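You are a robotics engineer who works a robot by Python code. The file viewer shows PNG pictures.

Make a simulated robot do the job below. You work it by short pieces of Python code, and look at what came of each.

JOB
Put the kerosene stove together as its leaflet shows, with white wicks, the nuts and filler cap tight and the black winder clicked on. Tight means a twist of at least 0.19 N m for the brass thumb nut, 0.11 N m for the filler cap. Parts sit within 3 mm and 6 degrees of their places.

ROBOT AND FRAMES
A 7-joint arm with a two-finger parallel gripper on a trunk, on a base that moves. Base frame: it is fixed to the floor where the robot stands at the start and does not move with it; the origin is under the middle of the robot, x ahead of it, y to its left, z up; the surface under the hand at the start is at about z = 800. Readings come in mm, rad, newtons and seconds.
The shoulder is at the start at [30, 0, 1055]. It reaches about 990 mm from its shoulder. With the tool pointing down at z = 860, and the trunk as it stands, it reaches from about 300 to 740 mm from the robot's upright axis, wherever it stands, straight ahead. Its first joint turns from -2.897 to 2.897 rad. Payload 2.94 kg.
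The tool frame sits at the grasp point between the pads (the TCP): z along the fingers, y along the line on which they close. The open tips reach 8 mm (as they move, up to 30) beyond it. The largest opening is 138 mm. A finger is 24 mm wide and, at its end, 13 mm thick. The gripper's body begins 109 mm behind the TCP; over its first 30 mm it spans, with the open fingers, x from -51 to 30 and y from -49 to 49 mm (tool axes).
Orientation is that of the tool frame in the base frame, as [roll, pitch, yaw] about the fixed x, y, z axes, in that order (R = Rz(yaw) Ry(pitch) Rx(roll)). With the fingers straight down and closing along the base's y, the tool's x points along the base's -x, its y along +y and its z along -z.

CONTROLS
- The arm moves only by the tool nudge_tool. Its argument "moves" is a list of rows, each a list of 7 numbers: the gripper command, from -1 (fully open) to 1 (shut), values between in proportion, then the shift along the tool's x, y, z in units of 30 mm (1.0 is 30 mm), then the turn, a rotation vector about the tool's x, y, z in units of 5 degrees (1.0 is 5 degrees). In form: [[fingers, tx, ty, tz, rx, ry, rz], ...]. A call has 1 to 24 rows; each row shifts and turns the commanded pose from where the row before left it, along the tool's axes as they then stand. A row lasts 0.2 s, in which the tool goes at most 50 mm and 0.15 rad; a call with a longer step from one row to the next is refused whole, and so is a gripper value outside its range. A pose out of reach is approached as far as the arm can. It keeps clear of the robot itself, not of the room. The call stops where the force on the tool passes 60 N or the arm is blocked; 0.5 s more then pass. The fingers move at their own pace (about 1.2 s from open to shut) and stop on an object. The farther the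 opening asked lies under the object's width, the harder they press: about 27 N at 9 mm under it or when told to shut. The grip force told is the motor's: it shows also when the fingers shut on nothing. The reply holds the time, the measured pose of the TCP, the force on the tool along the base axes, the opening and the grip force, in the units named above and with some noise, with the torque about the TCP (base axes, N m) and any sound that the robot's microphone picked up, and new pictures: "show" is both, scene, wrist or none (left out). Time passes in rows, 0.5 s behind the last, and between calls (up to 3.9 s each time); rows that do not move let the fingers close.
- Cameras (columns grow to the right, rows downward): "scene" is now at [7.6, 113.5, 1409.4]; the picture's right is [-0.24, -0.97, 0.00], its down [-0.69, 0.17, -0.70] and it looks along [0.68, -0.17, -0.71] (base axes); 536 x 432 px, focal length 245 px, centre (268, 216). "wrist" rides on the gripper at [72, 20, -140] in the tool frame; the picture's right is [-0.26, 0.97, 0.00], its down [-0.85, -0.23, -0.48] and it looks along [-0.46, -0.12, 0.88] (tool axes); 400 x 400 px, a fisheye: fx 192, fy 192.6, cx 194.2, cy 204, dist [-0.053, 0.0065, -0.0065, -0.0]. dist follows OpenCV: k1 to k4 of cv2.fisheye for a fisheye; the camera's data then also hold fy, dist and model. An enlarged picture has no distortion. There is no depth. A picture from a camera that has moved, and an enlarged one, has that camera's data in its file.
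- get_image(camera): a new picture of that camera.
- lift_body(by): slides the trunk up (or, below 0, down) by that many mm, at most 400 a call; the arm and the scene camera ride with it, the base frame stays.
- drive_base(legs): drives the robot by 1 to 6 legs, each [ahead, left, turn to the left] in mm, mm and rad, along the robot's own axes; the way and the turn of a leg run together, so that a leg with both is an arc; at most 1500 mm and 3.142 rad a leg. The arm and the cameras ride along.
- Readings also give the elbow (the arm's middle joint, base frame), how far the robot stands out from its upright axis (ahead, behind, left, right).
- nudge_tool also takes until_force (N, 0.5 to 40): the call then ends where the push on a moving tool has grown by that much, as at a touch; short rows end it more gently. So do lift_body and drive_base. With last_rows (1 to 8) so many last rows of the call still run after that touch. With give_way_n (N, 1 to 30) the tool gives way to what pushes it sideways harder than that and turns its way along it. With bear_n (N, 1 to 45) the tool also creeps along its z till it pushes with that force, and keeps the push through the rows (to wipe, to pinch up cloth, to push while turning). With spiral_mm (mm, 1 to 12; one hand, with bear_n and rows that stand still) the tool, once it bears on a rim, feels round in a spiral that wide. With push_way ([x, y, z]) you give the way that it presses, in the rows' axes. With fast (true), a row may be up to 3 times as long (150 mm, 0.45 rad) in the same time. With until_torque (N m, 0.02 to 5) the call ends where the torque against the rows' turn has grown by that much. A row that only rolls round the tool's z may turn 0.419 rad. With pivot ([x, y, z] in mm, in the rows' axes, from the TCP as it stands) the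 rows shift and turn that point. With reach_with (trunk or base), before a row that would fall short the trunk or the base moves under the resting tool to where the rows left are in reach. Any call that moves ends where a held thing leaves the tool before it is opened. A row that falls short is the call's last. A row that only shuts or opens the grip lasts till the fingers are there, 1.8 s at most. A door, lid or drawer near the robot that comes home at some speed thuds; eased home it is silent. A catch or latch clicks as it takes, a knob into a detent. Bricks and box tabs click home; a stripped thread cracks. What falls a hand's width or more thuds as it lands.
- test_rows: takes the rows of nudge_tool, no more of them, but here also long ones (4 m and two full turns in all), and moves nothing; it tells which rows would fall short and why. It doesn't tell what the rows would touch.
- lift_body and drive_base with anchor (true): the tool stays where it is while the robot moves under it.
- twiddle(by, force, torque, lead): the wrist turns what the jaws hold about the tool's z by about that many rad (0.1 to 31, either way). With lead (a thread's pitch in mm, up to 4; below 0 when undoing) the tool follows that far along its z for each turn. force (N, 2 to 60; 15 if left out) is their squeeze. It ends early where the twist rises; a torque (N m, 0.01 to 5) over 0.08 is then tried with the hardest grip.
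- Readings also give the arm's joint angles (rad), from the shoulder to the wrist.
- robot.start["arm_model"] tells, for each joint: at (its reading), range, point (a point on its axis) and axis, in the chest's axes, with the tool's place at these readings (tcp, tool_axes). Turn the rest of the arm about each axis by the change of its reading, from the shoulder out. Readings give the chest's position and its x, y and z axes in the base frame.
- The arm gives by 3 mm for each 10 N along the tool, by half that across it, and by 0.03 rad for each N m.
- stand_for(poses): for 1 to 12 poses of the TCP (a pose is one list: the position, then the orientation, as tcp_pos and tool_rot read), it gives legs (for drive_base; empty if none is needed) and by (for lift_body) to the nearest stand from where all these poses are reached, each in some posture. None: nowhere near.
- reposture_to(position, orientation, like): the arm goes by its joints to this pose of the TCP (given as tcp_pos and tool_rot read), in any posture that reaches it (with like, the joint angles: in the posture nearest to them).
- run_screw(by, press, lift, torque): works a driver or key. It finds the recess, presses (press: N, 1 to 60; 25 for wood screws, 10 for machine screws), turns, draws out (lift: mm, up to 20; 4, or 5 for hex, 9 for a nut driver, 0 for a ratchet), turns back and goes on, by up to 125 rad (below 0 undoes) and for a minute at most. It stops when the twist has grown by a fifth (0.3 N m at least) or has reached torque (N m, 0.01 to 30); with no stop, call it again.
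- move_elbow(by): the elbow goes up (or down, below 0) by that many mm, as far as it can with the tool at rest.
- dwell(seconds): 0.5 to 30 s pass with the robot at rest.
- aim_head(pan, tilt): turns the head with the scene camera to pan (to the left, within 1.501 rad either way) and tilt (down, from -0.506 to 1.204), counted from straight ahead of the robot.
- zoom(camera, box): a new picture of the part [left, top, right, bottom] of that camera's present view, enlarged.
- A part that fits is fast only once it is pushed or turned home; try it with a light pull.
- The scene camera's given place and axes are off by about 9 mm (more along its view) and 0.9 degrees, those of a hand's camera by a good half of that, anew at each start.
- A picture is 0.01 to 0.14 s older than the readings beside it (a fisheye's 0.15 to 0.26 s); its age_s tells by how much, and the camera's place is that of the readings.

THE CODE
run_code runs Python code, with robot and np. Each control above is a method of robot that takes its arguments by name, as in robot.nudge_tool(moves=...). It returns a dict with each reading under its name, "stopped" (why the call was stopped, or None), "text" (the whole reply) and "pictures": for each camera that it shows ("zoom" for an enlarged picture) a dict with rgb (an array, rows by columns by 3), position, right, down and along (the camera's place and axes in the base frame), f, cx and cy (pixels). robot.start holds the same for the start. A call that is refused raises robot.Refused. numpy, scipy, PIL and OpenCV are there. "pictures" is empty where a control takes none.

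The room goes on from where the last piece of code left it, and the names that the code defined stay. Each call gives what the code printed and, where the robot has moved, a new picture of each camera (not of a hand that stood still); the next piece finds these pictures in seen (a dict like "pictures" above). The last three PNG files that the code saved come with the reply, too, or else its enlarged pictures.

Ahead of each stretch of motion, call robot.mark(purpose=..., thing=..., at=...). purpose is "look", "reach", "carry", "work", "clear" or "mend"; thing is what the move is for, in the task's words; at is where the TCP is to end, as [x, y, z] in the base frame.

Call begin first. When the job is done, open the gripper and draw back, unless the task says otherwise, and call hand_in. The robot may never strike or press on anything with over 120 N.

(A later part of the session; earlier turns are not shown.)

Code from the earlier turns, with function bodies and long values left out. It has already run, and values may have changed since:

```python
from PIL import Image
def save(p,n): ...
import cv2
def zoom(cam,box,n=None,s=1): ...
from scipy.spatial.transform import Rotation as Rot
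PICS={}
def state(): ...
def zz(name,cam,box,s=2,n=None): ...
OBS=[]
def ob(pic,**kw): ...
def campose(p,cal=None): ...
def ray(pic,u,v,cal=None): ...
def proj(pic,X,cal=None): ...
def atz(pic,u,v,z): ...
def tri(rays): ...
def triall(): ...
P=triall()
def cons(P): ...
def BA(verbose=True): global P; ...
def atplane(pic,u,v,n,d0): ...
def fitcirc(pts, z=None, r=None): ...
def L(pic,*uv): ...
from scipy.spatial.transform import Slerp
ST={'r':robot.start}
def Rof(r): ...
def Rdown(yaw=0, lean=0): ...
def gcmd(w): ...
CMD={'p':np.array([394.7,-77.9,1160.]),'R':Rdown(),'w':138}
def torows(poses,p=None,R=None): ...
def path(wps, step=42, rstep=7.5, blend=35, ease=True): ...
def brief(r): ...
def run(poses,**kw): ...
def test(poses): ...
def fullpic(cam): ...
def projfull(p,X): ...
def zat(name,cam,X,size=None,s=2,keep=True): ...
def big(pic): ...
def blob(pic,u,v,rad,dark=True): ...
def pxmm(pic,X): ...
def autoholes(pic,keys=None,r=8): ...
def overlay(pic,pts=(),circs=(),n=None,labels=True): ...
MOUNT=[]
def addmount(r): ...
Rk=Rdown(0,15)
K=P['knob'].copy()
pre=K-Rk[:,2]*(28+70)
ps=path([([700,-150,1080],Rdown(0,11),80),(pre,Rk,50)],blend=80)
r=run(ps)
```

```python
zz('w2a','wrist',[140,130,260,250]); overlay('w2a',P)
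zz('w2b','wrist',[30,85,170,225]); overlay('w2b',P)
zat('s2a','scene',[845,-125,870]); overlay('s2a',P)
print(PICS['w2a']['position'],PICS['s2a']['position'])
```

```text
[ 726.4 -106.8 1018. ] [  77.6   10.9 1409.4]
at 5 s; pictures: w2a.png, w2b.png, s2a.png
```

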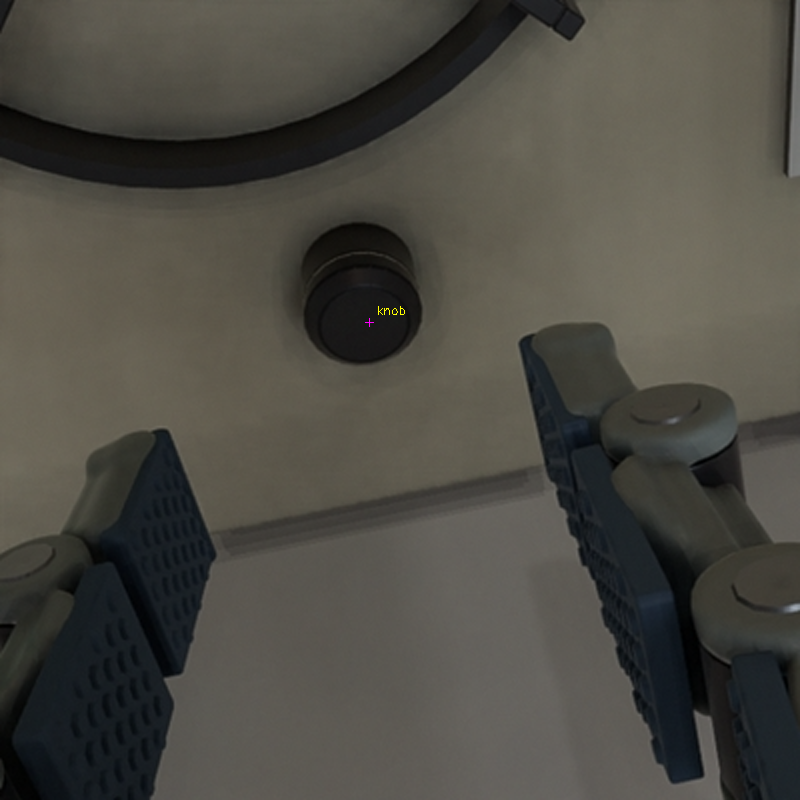

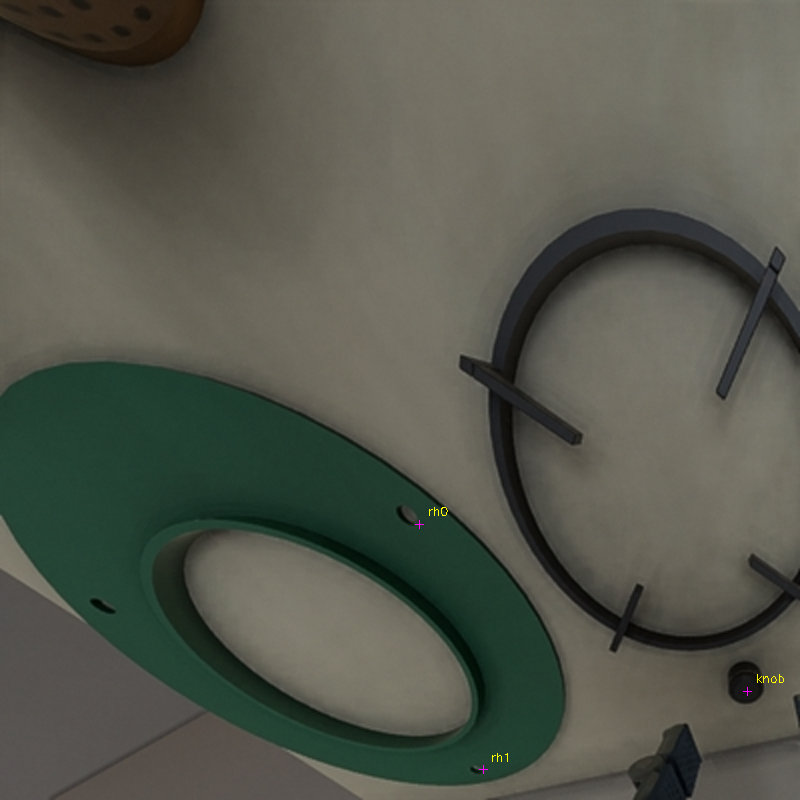

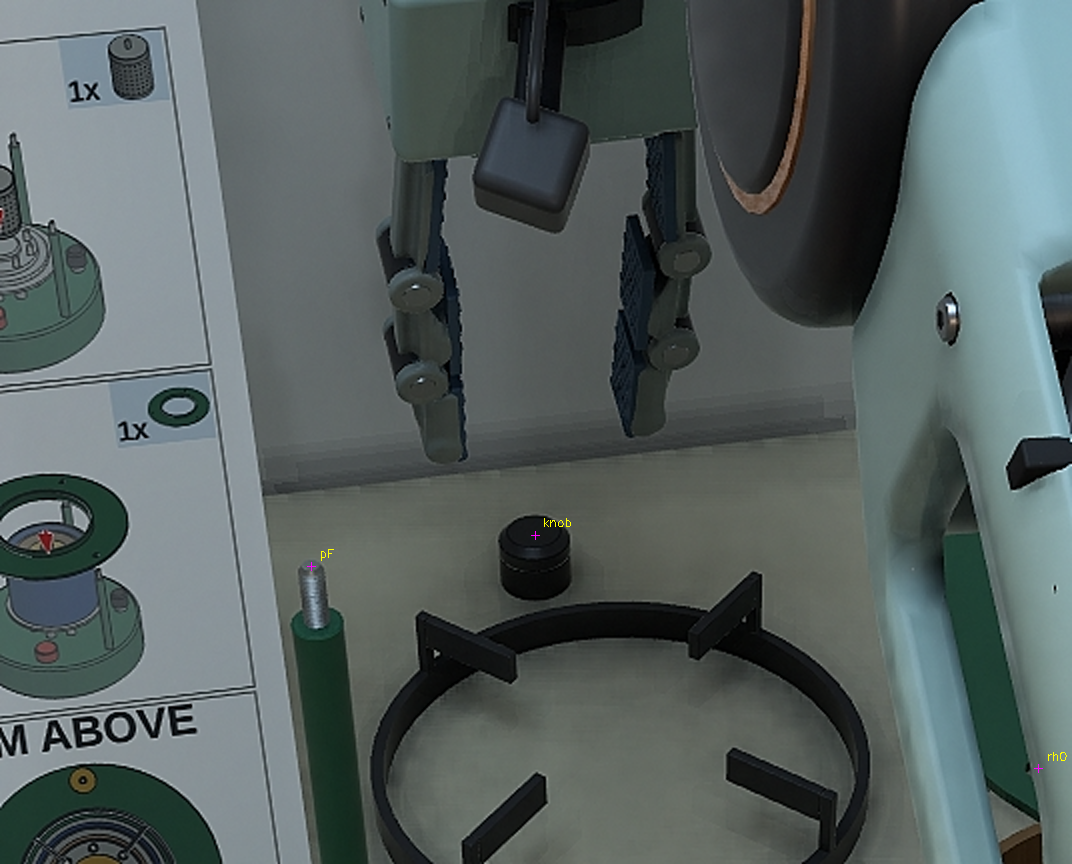

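```python
ob('w2a',knob=(363,323),fA=(521,339),fB=(166,429),fC=(216,555))
ob('s2a',knob=(535,531),pF=(311,567),fA=(467,459),fB=(627,436),fC=(611,375))
ob('w2b',rh0=(408,515),rh1=(477,769))
BA(False); print({k:P[k] for k in ['knob','stem','neck','rh0','rh1','h0','nutL','cap']})
def toolpose(p=None):
    p=p or fullpic('wrist'); Rc=np.array([p['right'],p['down'],p['along']]).T
    t=np.mean([m[0] for m in MOUNT],0); Rm=Rot.concatenate([m[1] for m in MOUNT]).mean().as_matrix()
    U,_,Vt=np.linalg.svd(Rc@Rm.T); R=U@Vt
    return p['position']-R@t,R
pp=dict(robot.start['pictures']['wrist']); r0=robot.start
MOUNT.append((Rof(r0).T@(pp['position']-np.array(r0['tcp_pos'])),Rot.from_matrix(Rof(r0).T@np.array([pp['right'],pp['down'],pp['along']]).T)))
for i in range(4):
    r=robot.dwell(seconds=0.5); addmount(r); print(r['tcp_pos'],r['tool_rot'],fullpic('wrist')['position'],MOUNT[-1][0])
tp,tR=toolpose(); print(tp,np.degrees(Rot.from_matrix(tR@CMD['R'].T).as_rotvec()))
for k in ['fA','fB','fC','knob']: print(k,tR.T@(P[k]-tp))
for z in (800,802,804,806): print(z,fitcirc(L('w2a',(302,272),(357,223),(413,265),(320,236),(395,234)),z=z),fitcirc(L('s2a',(500,580),(535,599),(571,580),(515,595),(556,595)),z=z))
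print(fitcirc(L('w2a',(304,315),(422,312),(362,266),(362,364))+L('s2a',(498,541),(572,541),(535,560))))
```

```text
rms px 0.9632414694768994
scene [0.29 0.79 0.33] [ 0.54  0.02 -0.06]
wrist [-1.21 -4.58 -2.48] [ 0.19 -0.18  0.13]
{'knob': array([ 848.75, -126.13,  826.66]), 'stem': array([ 534.71, -112.17,  886.91]), 'neck': array([409.81, -30.38, 878.71]), 'rh0': array([ 714.42, -257.12,  810.61]), 'rh1': array([ 868.09, -356.56,  809.72]), 'h0': array([461.91, -24.99, 912.92]), 'nutL': array([468.83, 369.27, 821.1 ]), 'cap': array([535.95, 227.28, 822.49])}
[833.2, -126.3, 899.7] [3.138, 0.26, 3.138] [ 726.4 -106.8 1017.9] [  72.89   19.63 -141.63]
[833.2, -126.3, 899.7] [3.138, 0.26, 3.138] [ 726.4 -106.9 1018. ] [  72.86   19.53 -141.73]
[833.2, -126.3, 899.7] [3.138, 0.26, 3.138] [ 726.4 -106.9 1018. ] [  72.86   19.53 -141.73]
[833.2, -126.3, 899.7] [3.138, 0.26, 3.138] [ 726.4 -106.8 1018. ] [  72.86   19.63 -141.73]
[ 832.69 -126.43  899.54] [ 0.18  0.08 -0.19]
fA [14.44 26.69 17.77]
fB [ 14.65 -27.76  17.42]
fC [ -4.56 -25.49  10.12]
knob [ 3.25  0.12 74.56]
800 (array([ 853.64, -126.71,  800.  ,   12.09]), np.float64(0.11008731116453774)) (array([ 860.26, -127.91,  800.  ,   12.19]), np.float64(0.13857751097660298))
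802 (array([ 852.42, -126.52,  802.  ,   11.97]), np.float64(0.10906944985816303)) (array([ 857.68, -127.45,  802.  ,   12.15]), np.float64(0.13812070236358487))
804 (array([ 851.2 , -126.34,  804.  ,   11.86]), np.float64(0.10805290964062664)) (array([ 855.11, -126.99,  804.  ,   12.11]), np.float64(0.13766657030877916))
806 (array([ 849.98, -126.15,  806.  ,   11.75]), np.float64(0.10703739950933766)) (array([ 852.54, -126.54,  806.  ,   12.07]), np.float64(0.1372111894732999))
(array([ 648.56,  -95.49, 1023.98,   68.59]), np.float64(4.199879329602837))
at 7 s; pictures: scene, wrist
```

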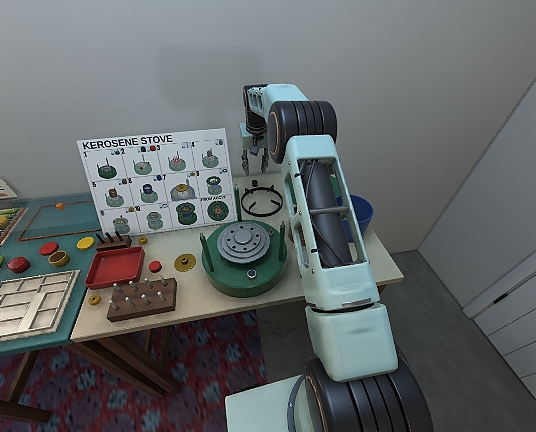

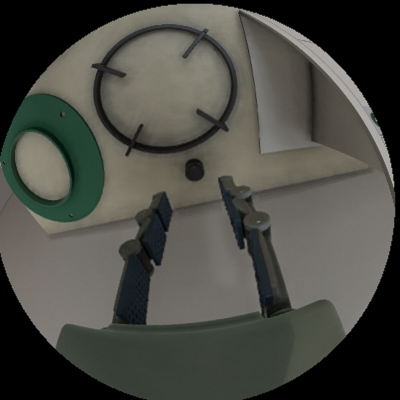

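```python
OBS[:]=[o for o in OBS if o[1]!='fC']
BA(True)
tp,tR=toolpose()
for k in ['fA','fB','knob']: print(k,tR.T@(P[k]-tp))
zz('w2c','wrist',[140,150,260,270])
```

```text
rms px 0.9718830974619476
scene [0.2  0.24 1.18] [ 0.49 -0.01 -0.08]
wrist [-0.98 -4.06 -1.45] [ 0.21 -0.16  0.12]
neck [410.63 -30.24 877.91] [3.36 2.7  2.94] [0.49 1.28 0.66 0.07]
stem [ 535.62 -112.01  886.01] [3.37 2.71 3.01] [0.51 1.53 0.74 1.37]
pR [ 443.94 -115.19 1009.93] [3.2  2.69 2.83] [1.   0.43 0.8  0.54]
pL [ 452.46   66.82 1009.98] [3.27 2.7  2.83] [0.64 3.16 0.79]
pF [ 605.83  -31.76 1009.85] [3.37 2.7  2.83] [1.34 0.47 0.75]
knob [ 850.8  -126.11  824.73] [3.69 2.72 3.77] [1.72 3.04 2.39 0.9  2.79]
rh0 [ 715.31 -256.91  809.72] [3.14 2.76 3.38] [0.6  1.68 2.41 1.86]
cap [536.81 227.65 821.48] [3.62 2.79 3.24] [0.53 0.97]
nutL [469.57 369.71 820.18] [3.57 2.84 3.08] [0.28 0.52]
k0 [418.97 300.07 870.62] [3.45 2.77 2.96] [0.31 0.42]
k1 [417.57 264.06 870.7 ] [3.44 2.75 2.96] [0.77 1.35]
k2 [416.12 228.1  870.73] [3.42 2.74 2.96] [0.05 0.1 ]
k3 [414.77 192.14 870.71] [3.41 2.73 2.96] [0.29 0.49]
k4 [462.57 297.94 870.92] [3.47 2.77 2.96] [0.6  0.83]
k5 [461.28 262.07 870.8 ] [3.46 2.76 2.96] [0.28 0.49]
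k6 [460.2  226.22 870.59] [3.45 2.74 2.96] [0.43 0.59]
k7 [458.77 190.31 870.67] [3.44 2.73 2.96] [0.18 0.25]
b0 [403.19 322.09 831.36] [3.51 2.78 3.01] [0.26 0.41]
b1 [396.59 172.44 831.31] [3.47 2.73 3.  ] [0.52 2.87 1.98]
b2 [476.06 169.08 831.38] [3.52 2.74 3.01] [0.97 1.99]
nutR [ 414.94 -304.04  820.17] [3.33 2.83 3.09] [0.54 0.78]
stud [ 417.66 -197.64  888.67] [3.33 2.77 3.11] [0.21 0.28]
h0 [462.78 -24.83 912.08] [3.3  2.7  2.83] [0.36 0.24 0.49 0.65]
h1 [472.61 -52.25 912.08] [3.28 2.69 2.83] [0.35 0.01 0.44 0.5 ]
h2 [498.96 -64.7  912.08] [3.3  2.69 2.83] [0.38 0.14 0.36 0.5 ]
h3 [526.39 -54.87 912.08] [3.31 2.7  2.83] [0.41 0.11 0.35 0.48]
h4 [538.82 -28.54 912.08] [3.31 2.7  2.83] [0.42 0.2  0.38 0.57]
h5 [528.99  -1.1  912.08] [3.33 2.7  2.83] [0.32 0.1  0.48 0.67]
h6 [502.64  11.34 912.08] [3.32 2.7  2.83] [0.26 0.18 0.58 0.76]
h7 [475.21   1.5  912.08] [3.3  2.7  2.83] [0.31 0.2  0.63 0.7 ]
rh1 [ 868.96 -356.23  808.76] [3.39 2.92 3.54] [0.53 0.45 1.45]
fA [825.59 -99.53 876.79] [3.83 2.68 3.86] [1.44 5.47]
fB [ 825.18 -154.58  876.82] [3.97 2.84 4.08] [1.63 7.26]
fA [12.83 26.8  20.21]
fB [ 12.99 -28.25  19.96]
knob [ 1.77  0.14 76.95]
at 7 s; pictures: w2c.png
```

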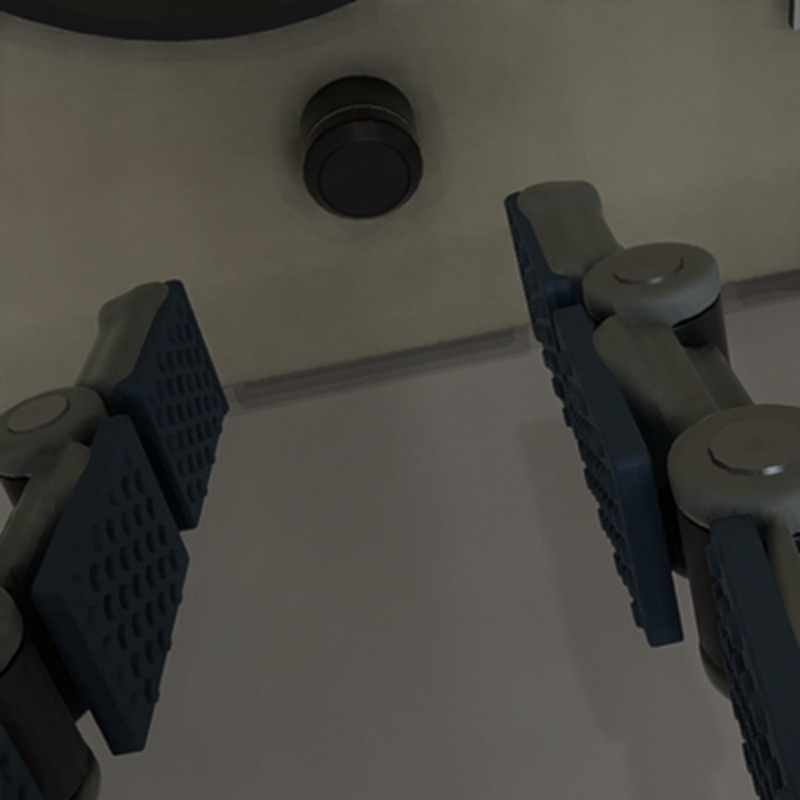

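```python
OBS[:]=[o for o in OBS if o[0] not in('w2a','s2a','w2b')]
zz('w2b','wrist',[45,95,115,165])
zat('s2a','scene',[845,-125,870])
zz('w2d','wrist',[40,170,110,240])
print(PICS['w2c']['position'])
```

```text
[ 726.4 -106.8 1018. ]
at 7 s; pictures: w2b.png, s2a.png, w2d.png
```

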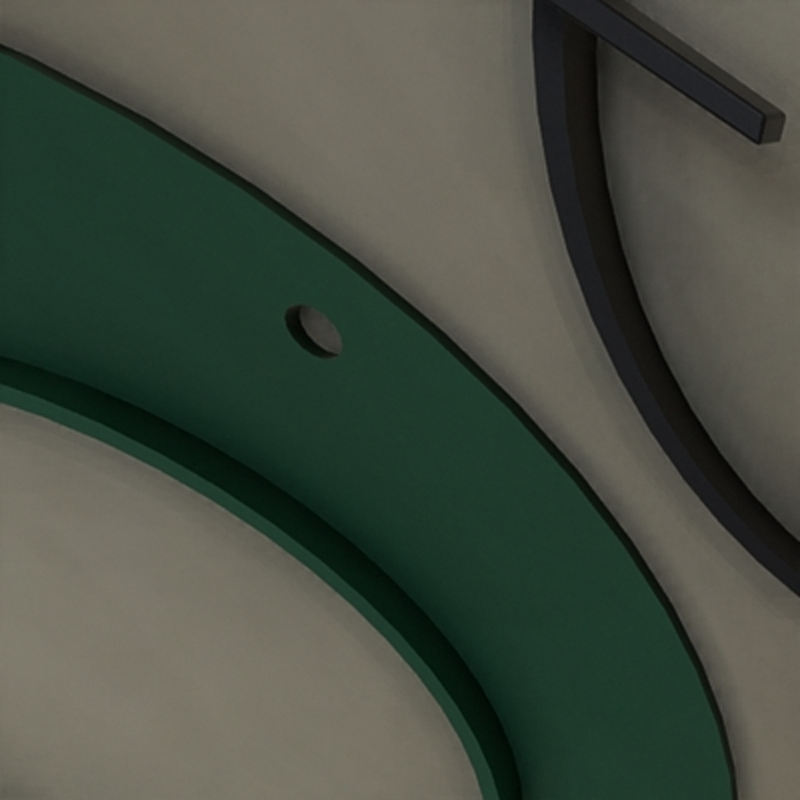

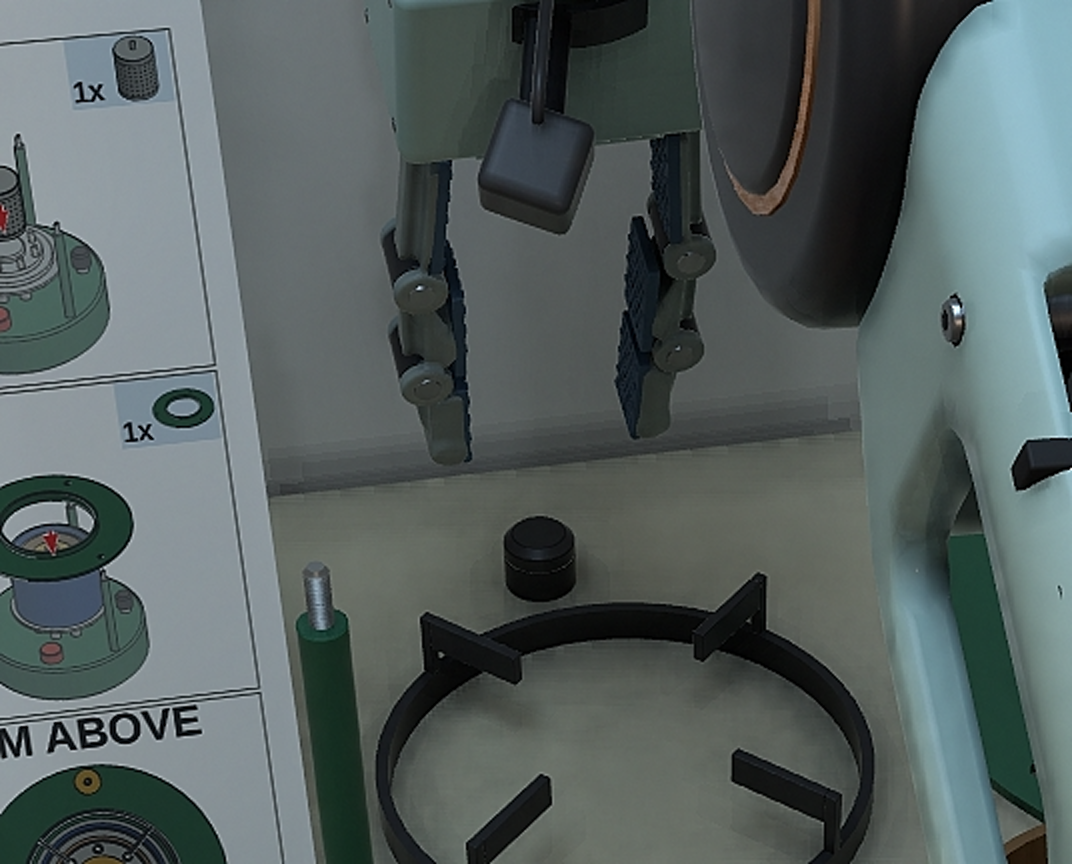

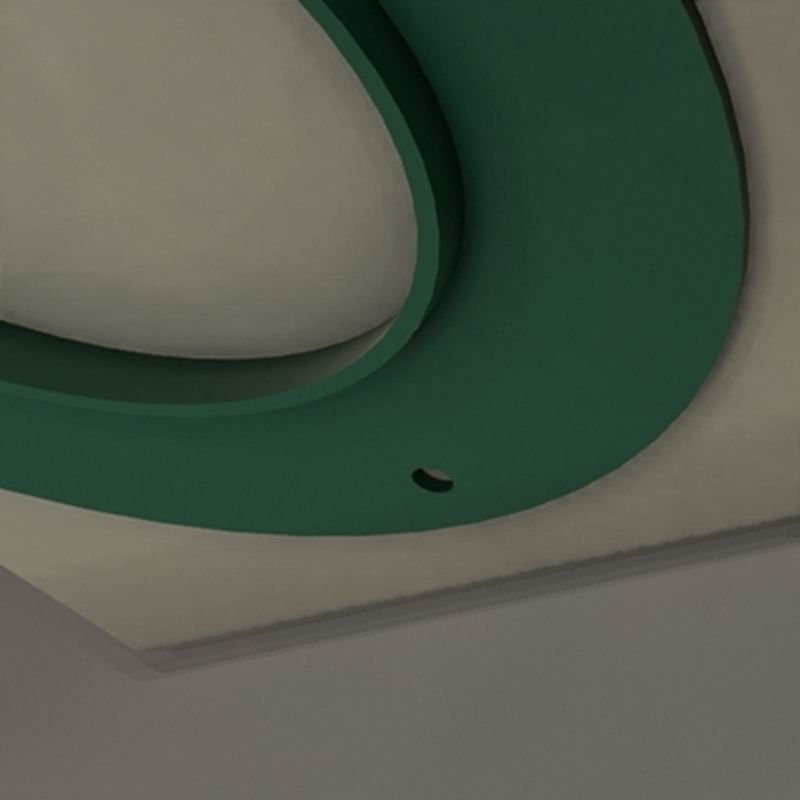

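```python
ob('w2c',knob=(364,177),fA=(505,199),fB=(180,280))
ob('s2a',knob=(540,532),pF=(316,569),fA=(472,460),fB=(631,437))
ob('w2b',rh0=(314,331)); ob('w2d',rh1=(432,480))
ob('s0b',knob=(243,158)); ob('w0b',knob=(484,619));ob('w1b',knob=(562,457))
BA(False)
print({k:P[k] for k in ['knob','stem','neck','rh0','rh1','h0','nutL','cap']})
for k in ['knob','rh0','rh1','fA','fB']: print(k,[(o[0],np.round(proj(o[0],P[k])-o[2:4],1).tolist()) for o in OBS if o[1]==k])
tp,tR=toolpose()
for k in ['fA','fB','knob']: print(k,tR.T@(P[k]-tp))
for nm,uv in dict(fA=(505,199),fB=(180,280),fC=(229,408)).items():
    c,d=ray('w2c',*uv); c=tR.T@(c-tp); d=tR.T@d
    print(nm,[ (z,np.round((c+d*(z-c[2])/d[2])[:2],1).tolist()) for z in (15,20,25,30)])
for z in (800,803,806,809): print(z,fitcirc(L('w2c',(300,125),(357,75),(415,118),(318,89),(396,87)),z=z)[0],fitcirc(L('s2a',(505,581),(540,600),(576,581),(520,596),(561,596)),z=z)[0])
```

```text
rms px 0.6245629133890622
scene [-0.14 -0.18  2.76] [ 0.44  0.02 -0.1 ]
wrist [-0.72 -3.02  0.18] [ 0.31 -0.19  0.1 ]
{'knob': array([ 852.68, -126.41,  823.17]), 'stem': array([ 536.49, -112.22,  884.78]), 'neck': array([411.5 , -30.45, 876.79]), 'rh0': array([ 715.93, -257.16,  808.48]), 'rh1': array([ 868.59, -355.95,  808.31]), 'h0': array([463.74, -25.03, 910.81]), 'nutL': array([470.23, 369.33, 819.07]), 'cap': array([537.52, 227.36, 820.24])}
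knob [('w2c', [-0.1, 0.1]), ('s2a', [-0.6, 1.1]), ('s0b', [1.0, 0.5]), ('w0b', [-1.1, 0.4]), ('w1b', [2.7, 1.4])]
rh0 [('s0b', [0.3, -0.6]), ('w0b', [-1.4, -0.8]), ('w1b', [2.2, -0.5]), ('w2b', [0.1, 0.2])]
rh1 [('w1b', [0.5, 0.1]), ('s0d', [0.6, -0.2]), ('w2d', [0.1, -0.2])]
fA [('w2c', [0.0, 0.0]), ('s2a', [0.0, 0.0])]
fB [('w2c', [0.4, -0.2]), ('s2a', [0.9, -0.4])]
fA [ 9.3  24.18 26.32]
fB [ 10.5  -26.81  24.08]
knob [ 0.35 -0.15 78.94]
fA [(15, [13.8, 23.9]), (20, [11.8, 24.0]), (25, [9.8, 24.1]), (30, [7.8, 24.3])]
fB [(15, [14.0, -24.3]), (20, [12.1, -25.7]), (25, [10.1, -27.1]), (30, [8.2, -28.6])]
fC [(15, [-8.4, -24.3]), (20, [-11.1, -25.7]), (25, [-13.8, -27.1]), (30, [-16.4, -28.5])]
800 [ 855.45 -126.82  800.     12.29] [ 858.67 -127.29  800.     12.15]
803 [ 853.62 -126.54  803.     12.12] [ 854.82 -126.61  803.     12.09]
806 [ 851.8  -126.26  806.     11.95] [ 850.97 -125.93  806.     12.03]
809 [ 849.97 -125.98  809.     11.78] [ 847.13 -125.25  809.     11.97]
at 7 s; pictures: none, as the robot has not moved
```

```python
def sync():
    p,R=toolpose(); CMD.update(p=p,R=R); return p,R
def still(n=1,w=None): return [(CMD['p'].copy(),CMD['R'],CMD['w'] if w is None else w)]*n
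def line(q,n,R=None,w=None):
    p0=CMD['p'];q=np.asarray(q,float);R=CMD['R'] if R is None else R
    sl=Slerp([0,1],Rot.from_matrix([CMD['R'],R]))
    return [(p0+(q-p0)*(i+1)/n,sl([(i+1)/n]).as_matrix()[0],CMD['w'] if w is None else w) for i in range(n)]
sync(); print(CMD)
Kc=np.array([852.3,-125.5,816])
robot.mark(purpose='reach',thing='black winder',at=list(Kc-Rk[:,2]*19))
run(path([(Kc-Rk[:,2]*27,Rk,42)],step=25))
print(toolpose()[0])
r=run(line(Kc-Rk[:,2]*13,7),until_force=2.5)
print(toolpose()[0]); addmount(r); print(MOUNT[-1][0])
zat('s3a','scene',Kc); zz('w3a','wrist',[140,150,260,270])
```

```text
{'p': array([ 832.69, -126.43,  899.54]), 'R': array([[-0.97,  0.  ,  0.26],
       [ 0.  ,  1.  ,  0.  ],
       [-0.26,  0.  , -0.97]]), 'w': 50.0}
t 8.5 tcp [ 844.3 -126.9  842.2] err [-1.01 -1.4   0.12] roterr [ 0.03 -0.07  0.1 ] F [-0.2, 0.4, -0.2] T [0.04, 0.0, 0.0] w 42.5 gf 0.1 stop None
  | joints allow a turn about the tool's z of: [3.316, -3.316]
[ 844.95 -127.41  840.82]
t 10.5 tcp [ 848.  -125.2  831.8] err [-0.94  0.3   3.24] roterr [ 0.03 -0.07  0.1 ] F [-0.7, -0.6, 1.0] T [-0.04, 0.0, 0.01] w 43.1 gf 0.0 stop stopped in row 7: the force on the tool changed by as much as was asked; the commanded pose now lies on the row's line, as far along as the tool got
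  | joints allow a turn about the tool's z of: [3.316, -3.316] | stopped in row 7: the force on the tool changed by as much as was asked; the commanded pose now lies on the row's line, as far along as the tool got
[ 848.05 -126.68  831.31]
[  72.18   18.05 -141.42]
at 10 s; pictures: scene, wrist, s3a.png, w3a.png
```

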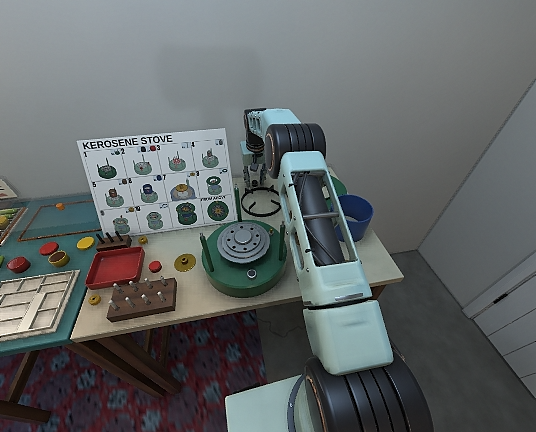

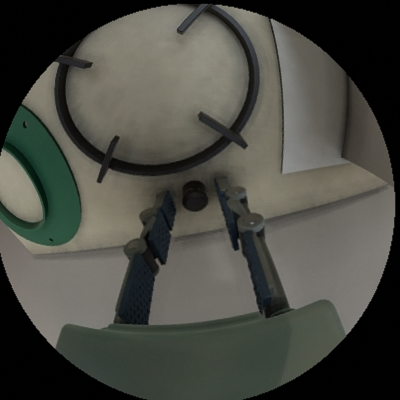

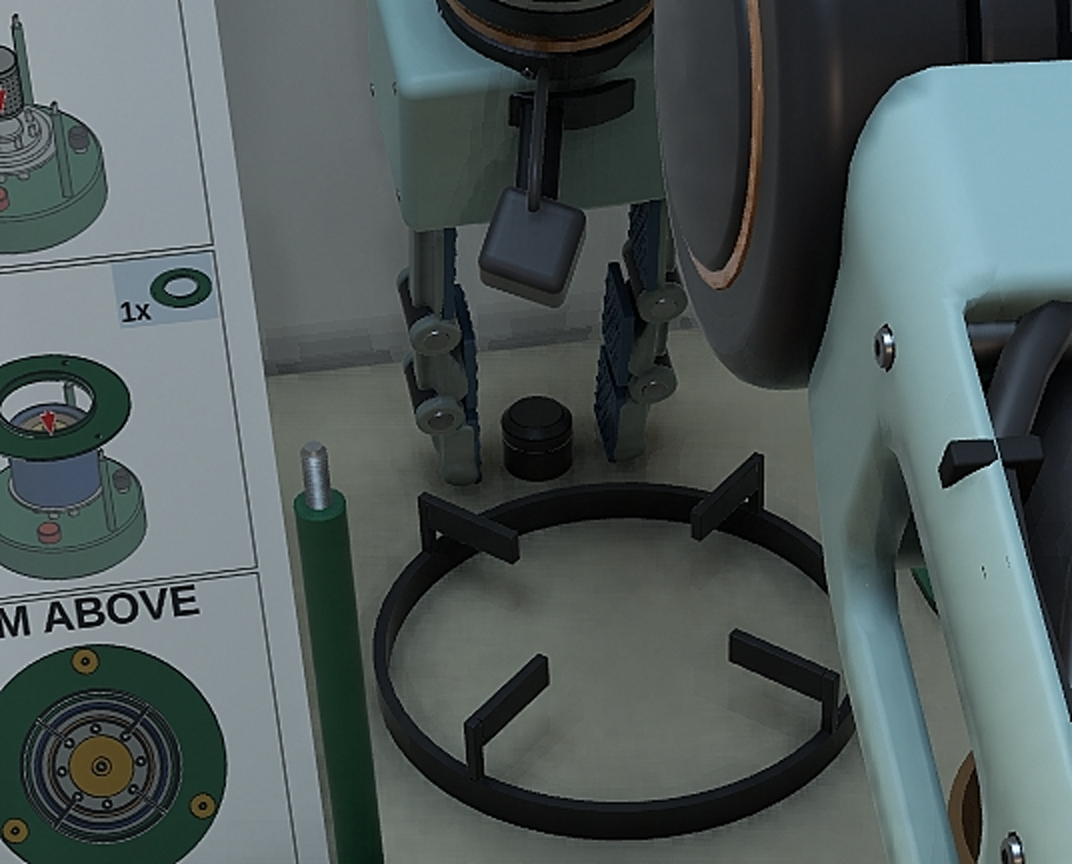

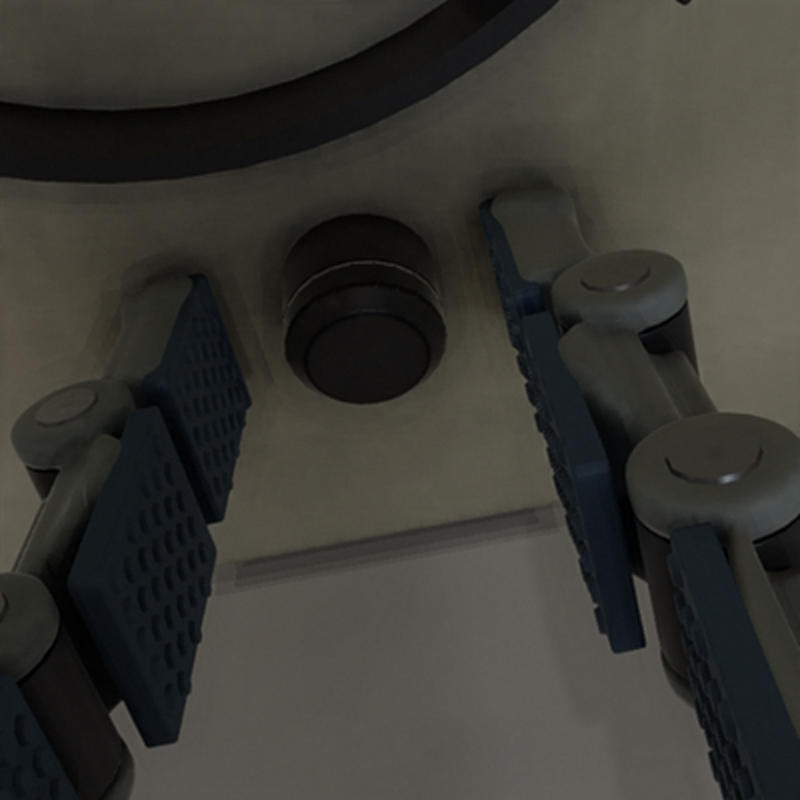

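```python
ob('w3a',knob=(367,356))
sync()
q=CMD['p']+np.array([-0.3,0.7,2.3])
r=run([(q,Rk,42),(q,Rk,0),(q,Rk,0)])
tp,tR=toolpose(); print(tp)
KB=tR.T@(np.array([852.3,tp[1]-1.0,805])-tp); KR=tR.T.copy(); print(KB)
C=np.mean([P['h%d'%i] for i in range(8)],0); d=P['stem']-C; az=np.degrees(np.arctan2(d[1],d[0])); print(C,az)
Rw=Rdown(az+180,15)
tgt=P['stem']+[0,0,14]-Rw@KB
robot.mark(purpose='carry',thing='black winder',at=list(tgt-[0,0,26]))
CMD['p']=tp
ps=path([(tp+[-12,0,70],Rk,None),([690,-135,975],Rdown(60,15),None),(tgt+[0,0,40],Rw,None),(tgt,Rw,None)],blend=45)
test(ps)
if r['grip_width']>15:
    r=run(ps); r=robot.dwell(seconds=0.5); addmount(r); print(toolpose()[0],tgt)
    zat('w4a','wrist',P['stem']+[0,0,8],80); overlay('w4a',P)
    zat('s4a','scene',P['stem']+[0,0,8]); overlay('s4a',P)
    zat('w4b','wrist',C,110); autoholes('w4b'); overlay('w4b',P)
```

```text
t 11.5 tcp [ 846.1 -123.4  834.1] err [-1.64  2.39  0.43] roterr [ 0.03 -0.07  0.1 ] F [0.7, -0.1, 0.1] T [0.01, 0.01, 0.0] w 23.9 gf 27.3 stop None
  | mean force: [0.06, 0.13, 0.11] | joints allow a turn about the tool's z of: [3.316, -3.316]
[ 847.05 -124.54  833.24]
[ 2.31 -1.04 28.63]
[501.75 -26.89 910.81] -67.84692242811457
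19 rows every row is in reach
t 15.7 tcp [ 537.8 -116.7  928.3] err [0.32 0.71 1.27] roterr [ 0.03  0.11 -0.02] F [0.2, -0.6, -0.7] T [0.01, 0.0, -0.01] w 23.9 gf 26.7 stop None
  | joints allow a turn about the tool's z of: [5.411, -1.92]
[ 537.54 -115.75  927.3 ] [ 537.48 -117.41  927.03]
w4b {'h3': [2.5, 11.5], 'h5': [2.0, 8.1], 'h6': [-0.5, 9.2], 'h7': [-2.9, 10.0]}
at 16 s; pictures: scene, wrist, w4a.png, s4a.png, w4b.png
```

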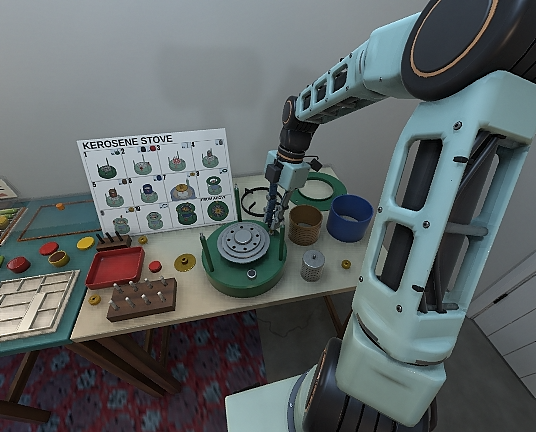

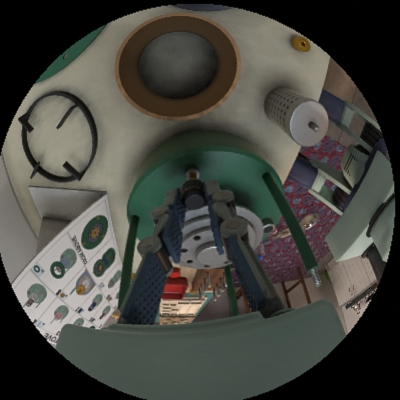

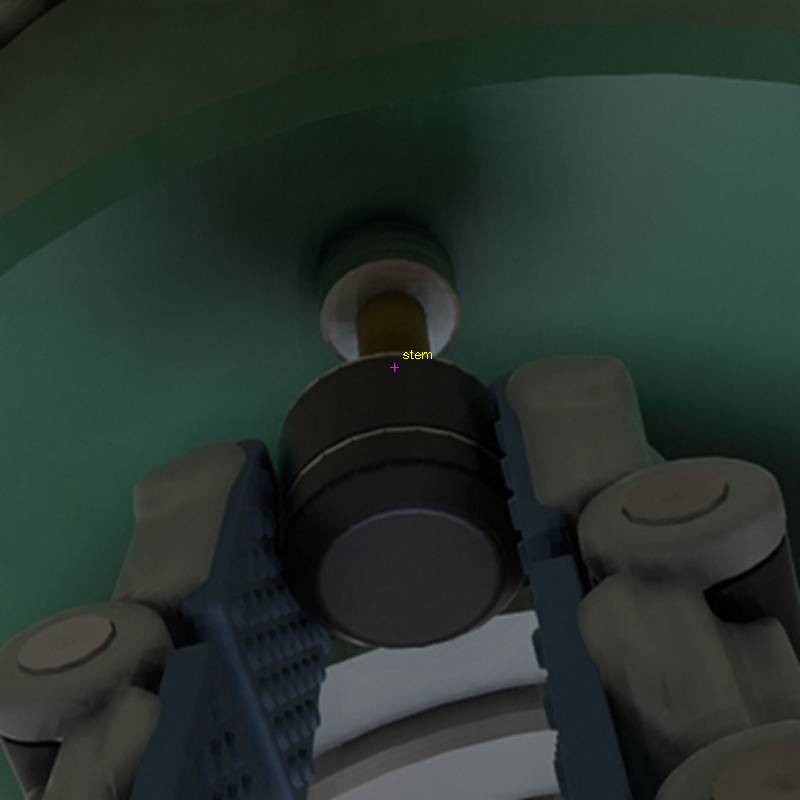

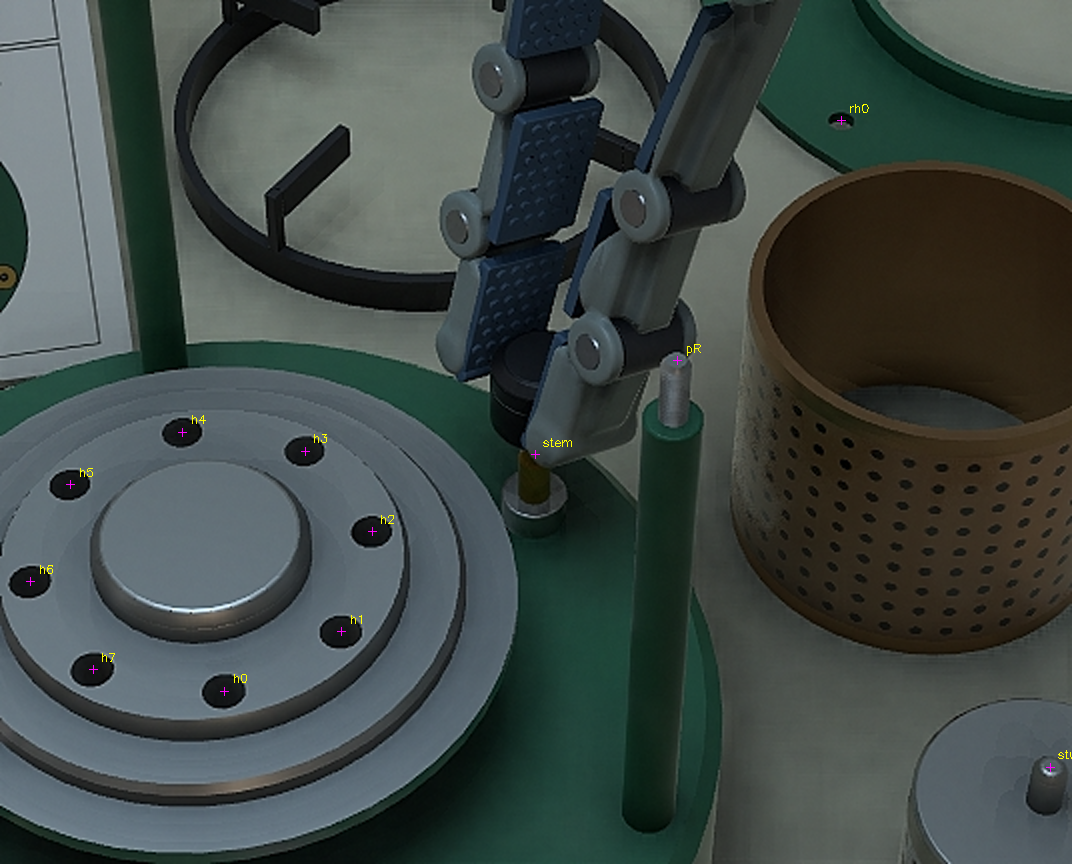

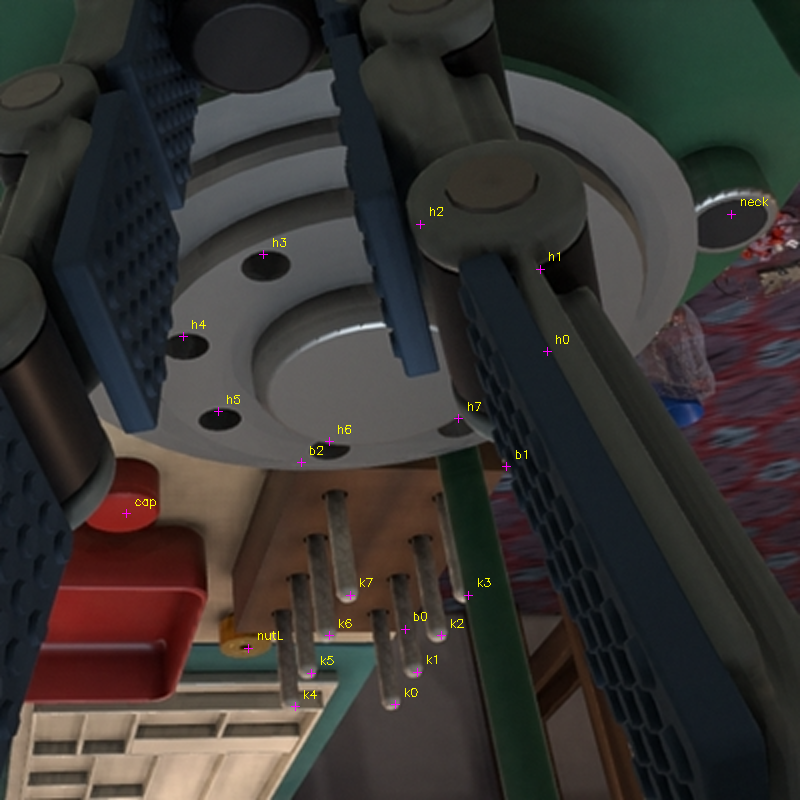

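```python
OBS[:]=[o for o in OBS if not(o[0]=='w4b' and o[1] in('h6','h7'))]
zat('w4c','wrist',P['stud']); overlay('w4c',P)
zat('w4d','wrist',P['pR']); overlay('w4d',P)
zat('w4e','wrist',P['k6']); overlay('w4e',P,labels=False)
```

```text
at 16 s; pictures: w4c.png, w4d.png, w4e.png
```

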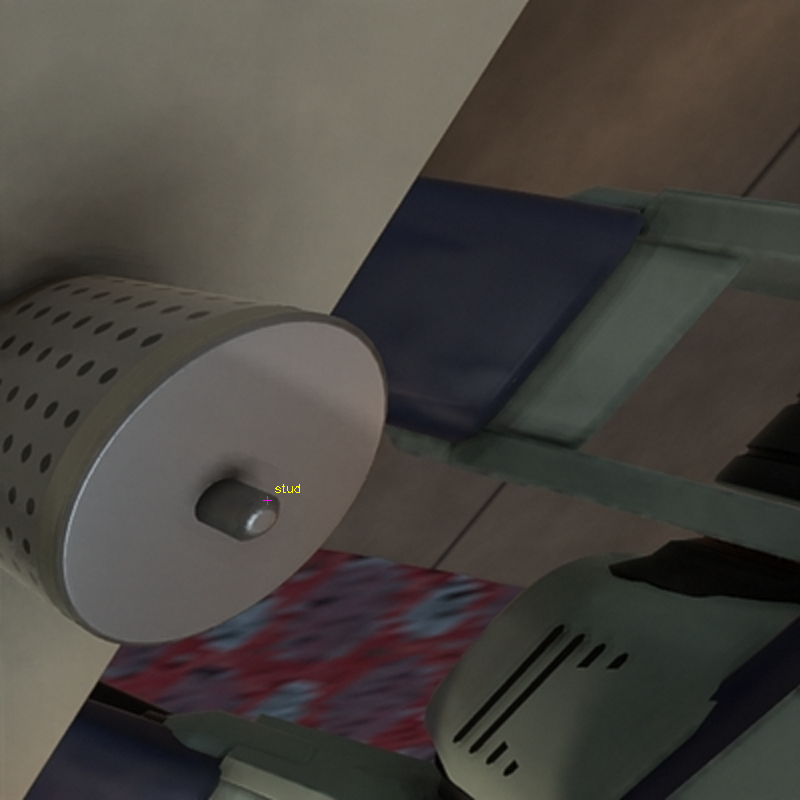

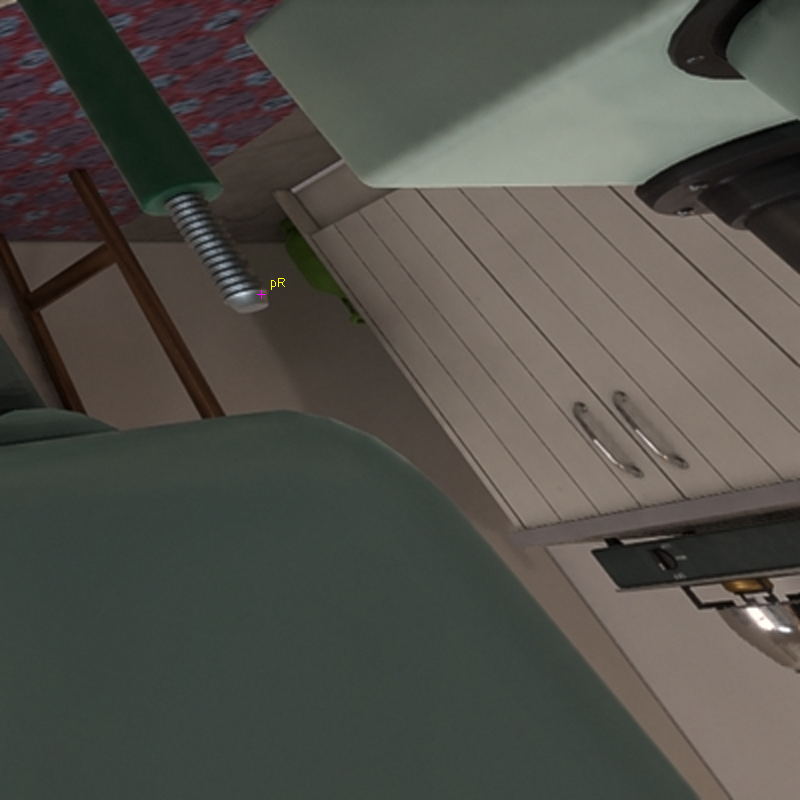

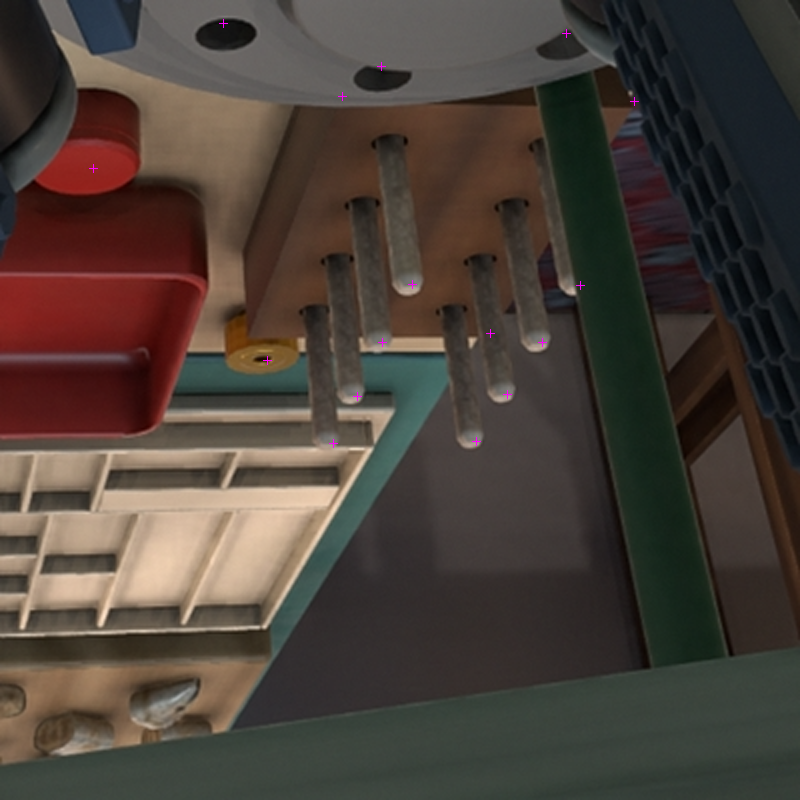

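```python
ob('w4c',stud=(264,520)); ob('w4d',pR=(250,307)); ob('w4b',neck=(729,220))
ob('w4e',k7=(408,288),k6=(377,345),k5=(351,398),k4=(326,441),k2=(536,344),k1=(501,396),k0=(470,442),nutL=(262,358),h5=(226,33),cap=(88,166))
ob('w4a',collar=(390,316)); ob('s4a',collar=(534,494),rh0=(841,121),stud=(1050,768),pR=(677,360)); ob('s1a',collar=(859,346)); ob('w0a',collar=(146,632))
autoholes('s4a')
BA(False)
print({k:P[k] for k in ['stem','collar','neck','h0','nutL','cap','rh0','pR']})
for o in OBS:
    if o[1] in P and np.linalg.norm(proj(o[0],P[o[1]])-o[2:4])>2.2: print(o[:2],np.round(proj(o[0],P[o[1]])-o[2:4],1))
print('knob bottom',fitcirc(L('w4a',(281,430),(310,384),(350,360),(393,352),(440,360),(480,385)),r=12.05)[0])
print('knob seam',fitcirc(L('w4a',(287,495),(330,448),(397,427),(450,434),(492,456)),r=12.05)[0])
print('knob top',fitcirc(L('w4a',(319,580),(415,510),(503,565),(415,645)),z=P['stem'][2]+14+18.5)[0])
print('collar',fitcirc(L('w4a',(320,320),(390,260),(460,310),(345,275),(440,277)),z=P['collar'][2])[0])
overlay('s4a',P,[[*P['stem'][:2],899,12.05],[*P['stem'][:2],914,12.05]])
```

```text
s4a {'h0': [-0.7, 0.3], 'h1': [-0.7, 0.4], 'h2': [-0.6, 0.4], 'h3': [-0.8, 0.2], 'h4': [-0.7, 0.4], 'h5': [-0.6, 0.4], 'h7': [-0.7, 0.4]}
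rms px 0.8071627534140579
scene [-0.89  1.05  2.1 ] [ 0.37 -0.   -0.12]
wrist [ 0.58 -5.21  0.77] [ 0.29 -0.23  0.09]
{'stem': array([ 535.32, -110.92,  883.21]), 'collar': array([ 534.61, -110.77,  869.3 ]), 'neck': array([410.26, -29.24, 875.1 ]), 'h0': array([462.41, -23.67, 909.47]), 'nutL': array([470.16, 371.93, 815.59]), 'cap': array([537.68, 229.39, 816.58]), 'rh0': array([ 715.14, -256.04,  806.25]), 'pR': array([ 443.86, -114.01, 1007.46])}
('w0c', 'pL') [-1.   2.7]
('w0c', 'k4') [-1.1  2.5]
('w0c', 'b1') [-0.5  2.8]
('w1b', 'rh0') [ 2.1 -0.8]
('w1b', 'knob') [2.1 1.4]
('w3a', 'knob') [ 2.6 -0.2]
('w4e', 'h5') [-1.9  1.7]
knob bottom [ 534.86 -105.16  885.61   12.05]
knob seam [ 535.24 -107.72  901.75   12.05]
knob top [ 535.75 -112.47  915.71    8.61]
collar [ 534.52 -110.17  869.3     7.96]
at 16 s; pictures: s4a.png
```

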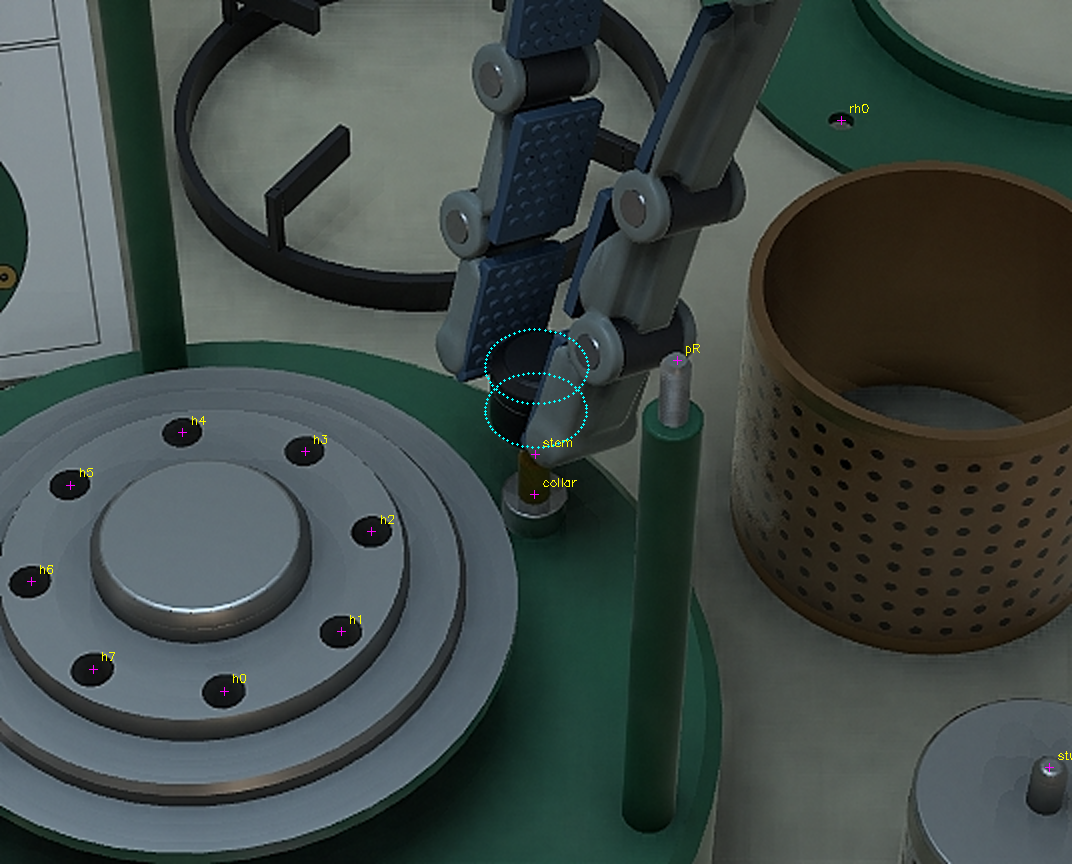

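```python
print('knob bottom',fitcirc(L('w4a',(281,430),(310,384),(350,360),(393,352),(440,360),(480,385)),z=897)[0])
sync()
q=CMD['p']+[-0.6,1.4,-11]
robot.mark(purpose='carry',thing='black winder',at=list(q-[0,0,17]))
ps=line(q,2); CMDp=CMD['p'].copy()
ps+= [(q-[0,0,2.5*(i+1)],CMD['R'],0) for i in range(8)]
r=run(ps,until_force=6); print(toolpose()[0])
zat('w5a','wrist',P['stem'],80); zat('s5a','scene',P['stem'])
```

```text
knob bottom [ 536.66 -113.93  897.     11.17]
t 18.7 tcp [ 536.8 -113.3  904.3] err [-0.14  1.05  8.  ] roterr [ 0.04 -0.07 -0.01] F [-0.3, 0.5, 0.9] T [0.04, 0.03, 0.0] w 23.9 gf 26.8 stop stopped in row 10: the force on the tool changed by as much as was asked; the commanded pose now lies on the row's line, as far along as the tool got
  | joints allow a turn about the tool's z of: [5.934, -1.92] | heard: snap | stopped in row 10: the force on the tool changed by as much as was asked; the commanded pose now lies on the row's line, as far along as the tool got
[ 536.05 -115.12  904.05]
at 19 s; pictures: scene, wrist, w5a.png, s5a.png
```

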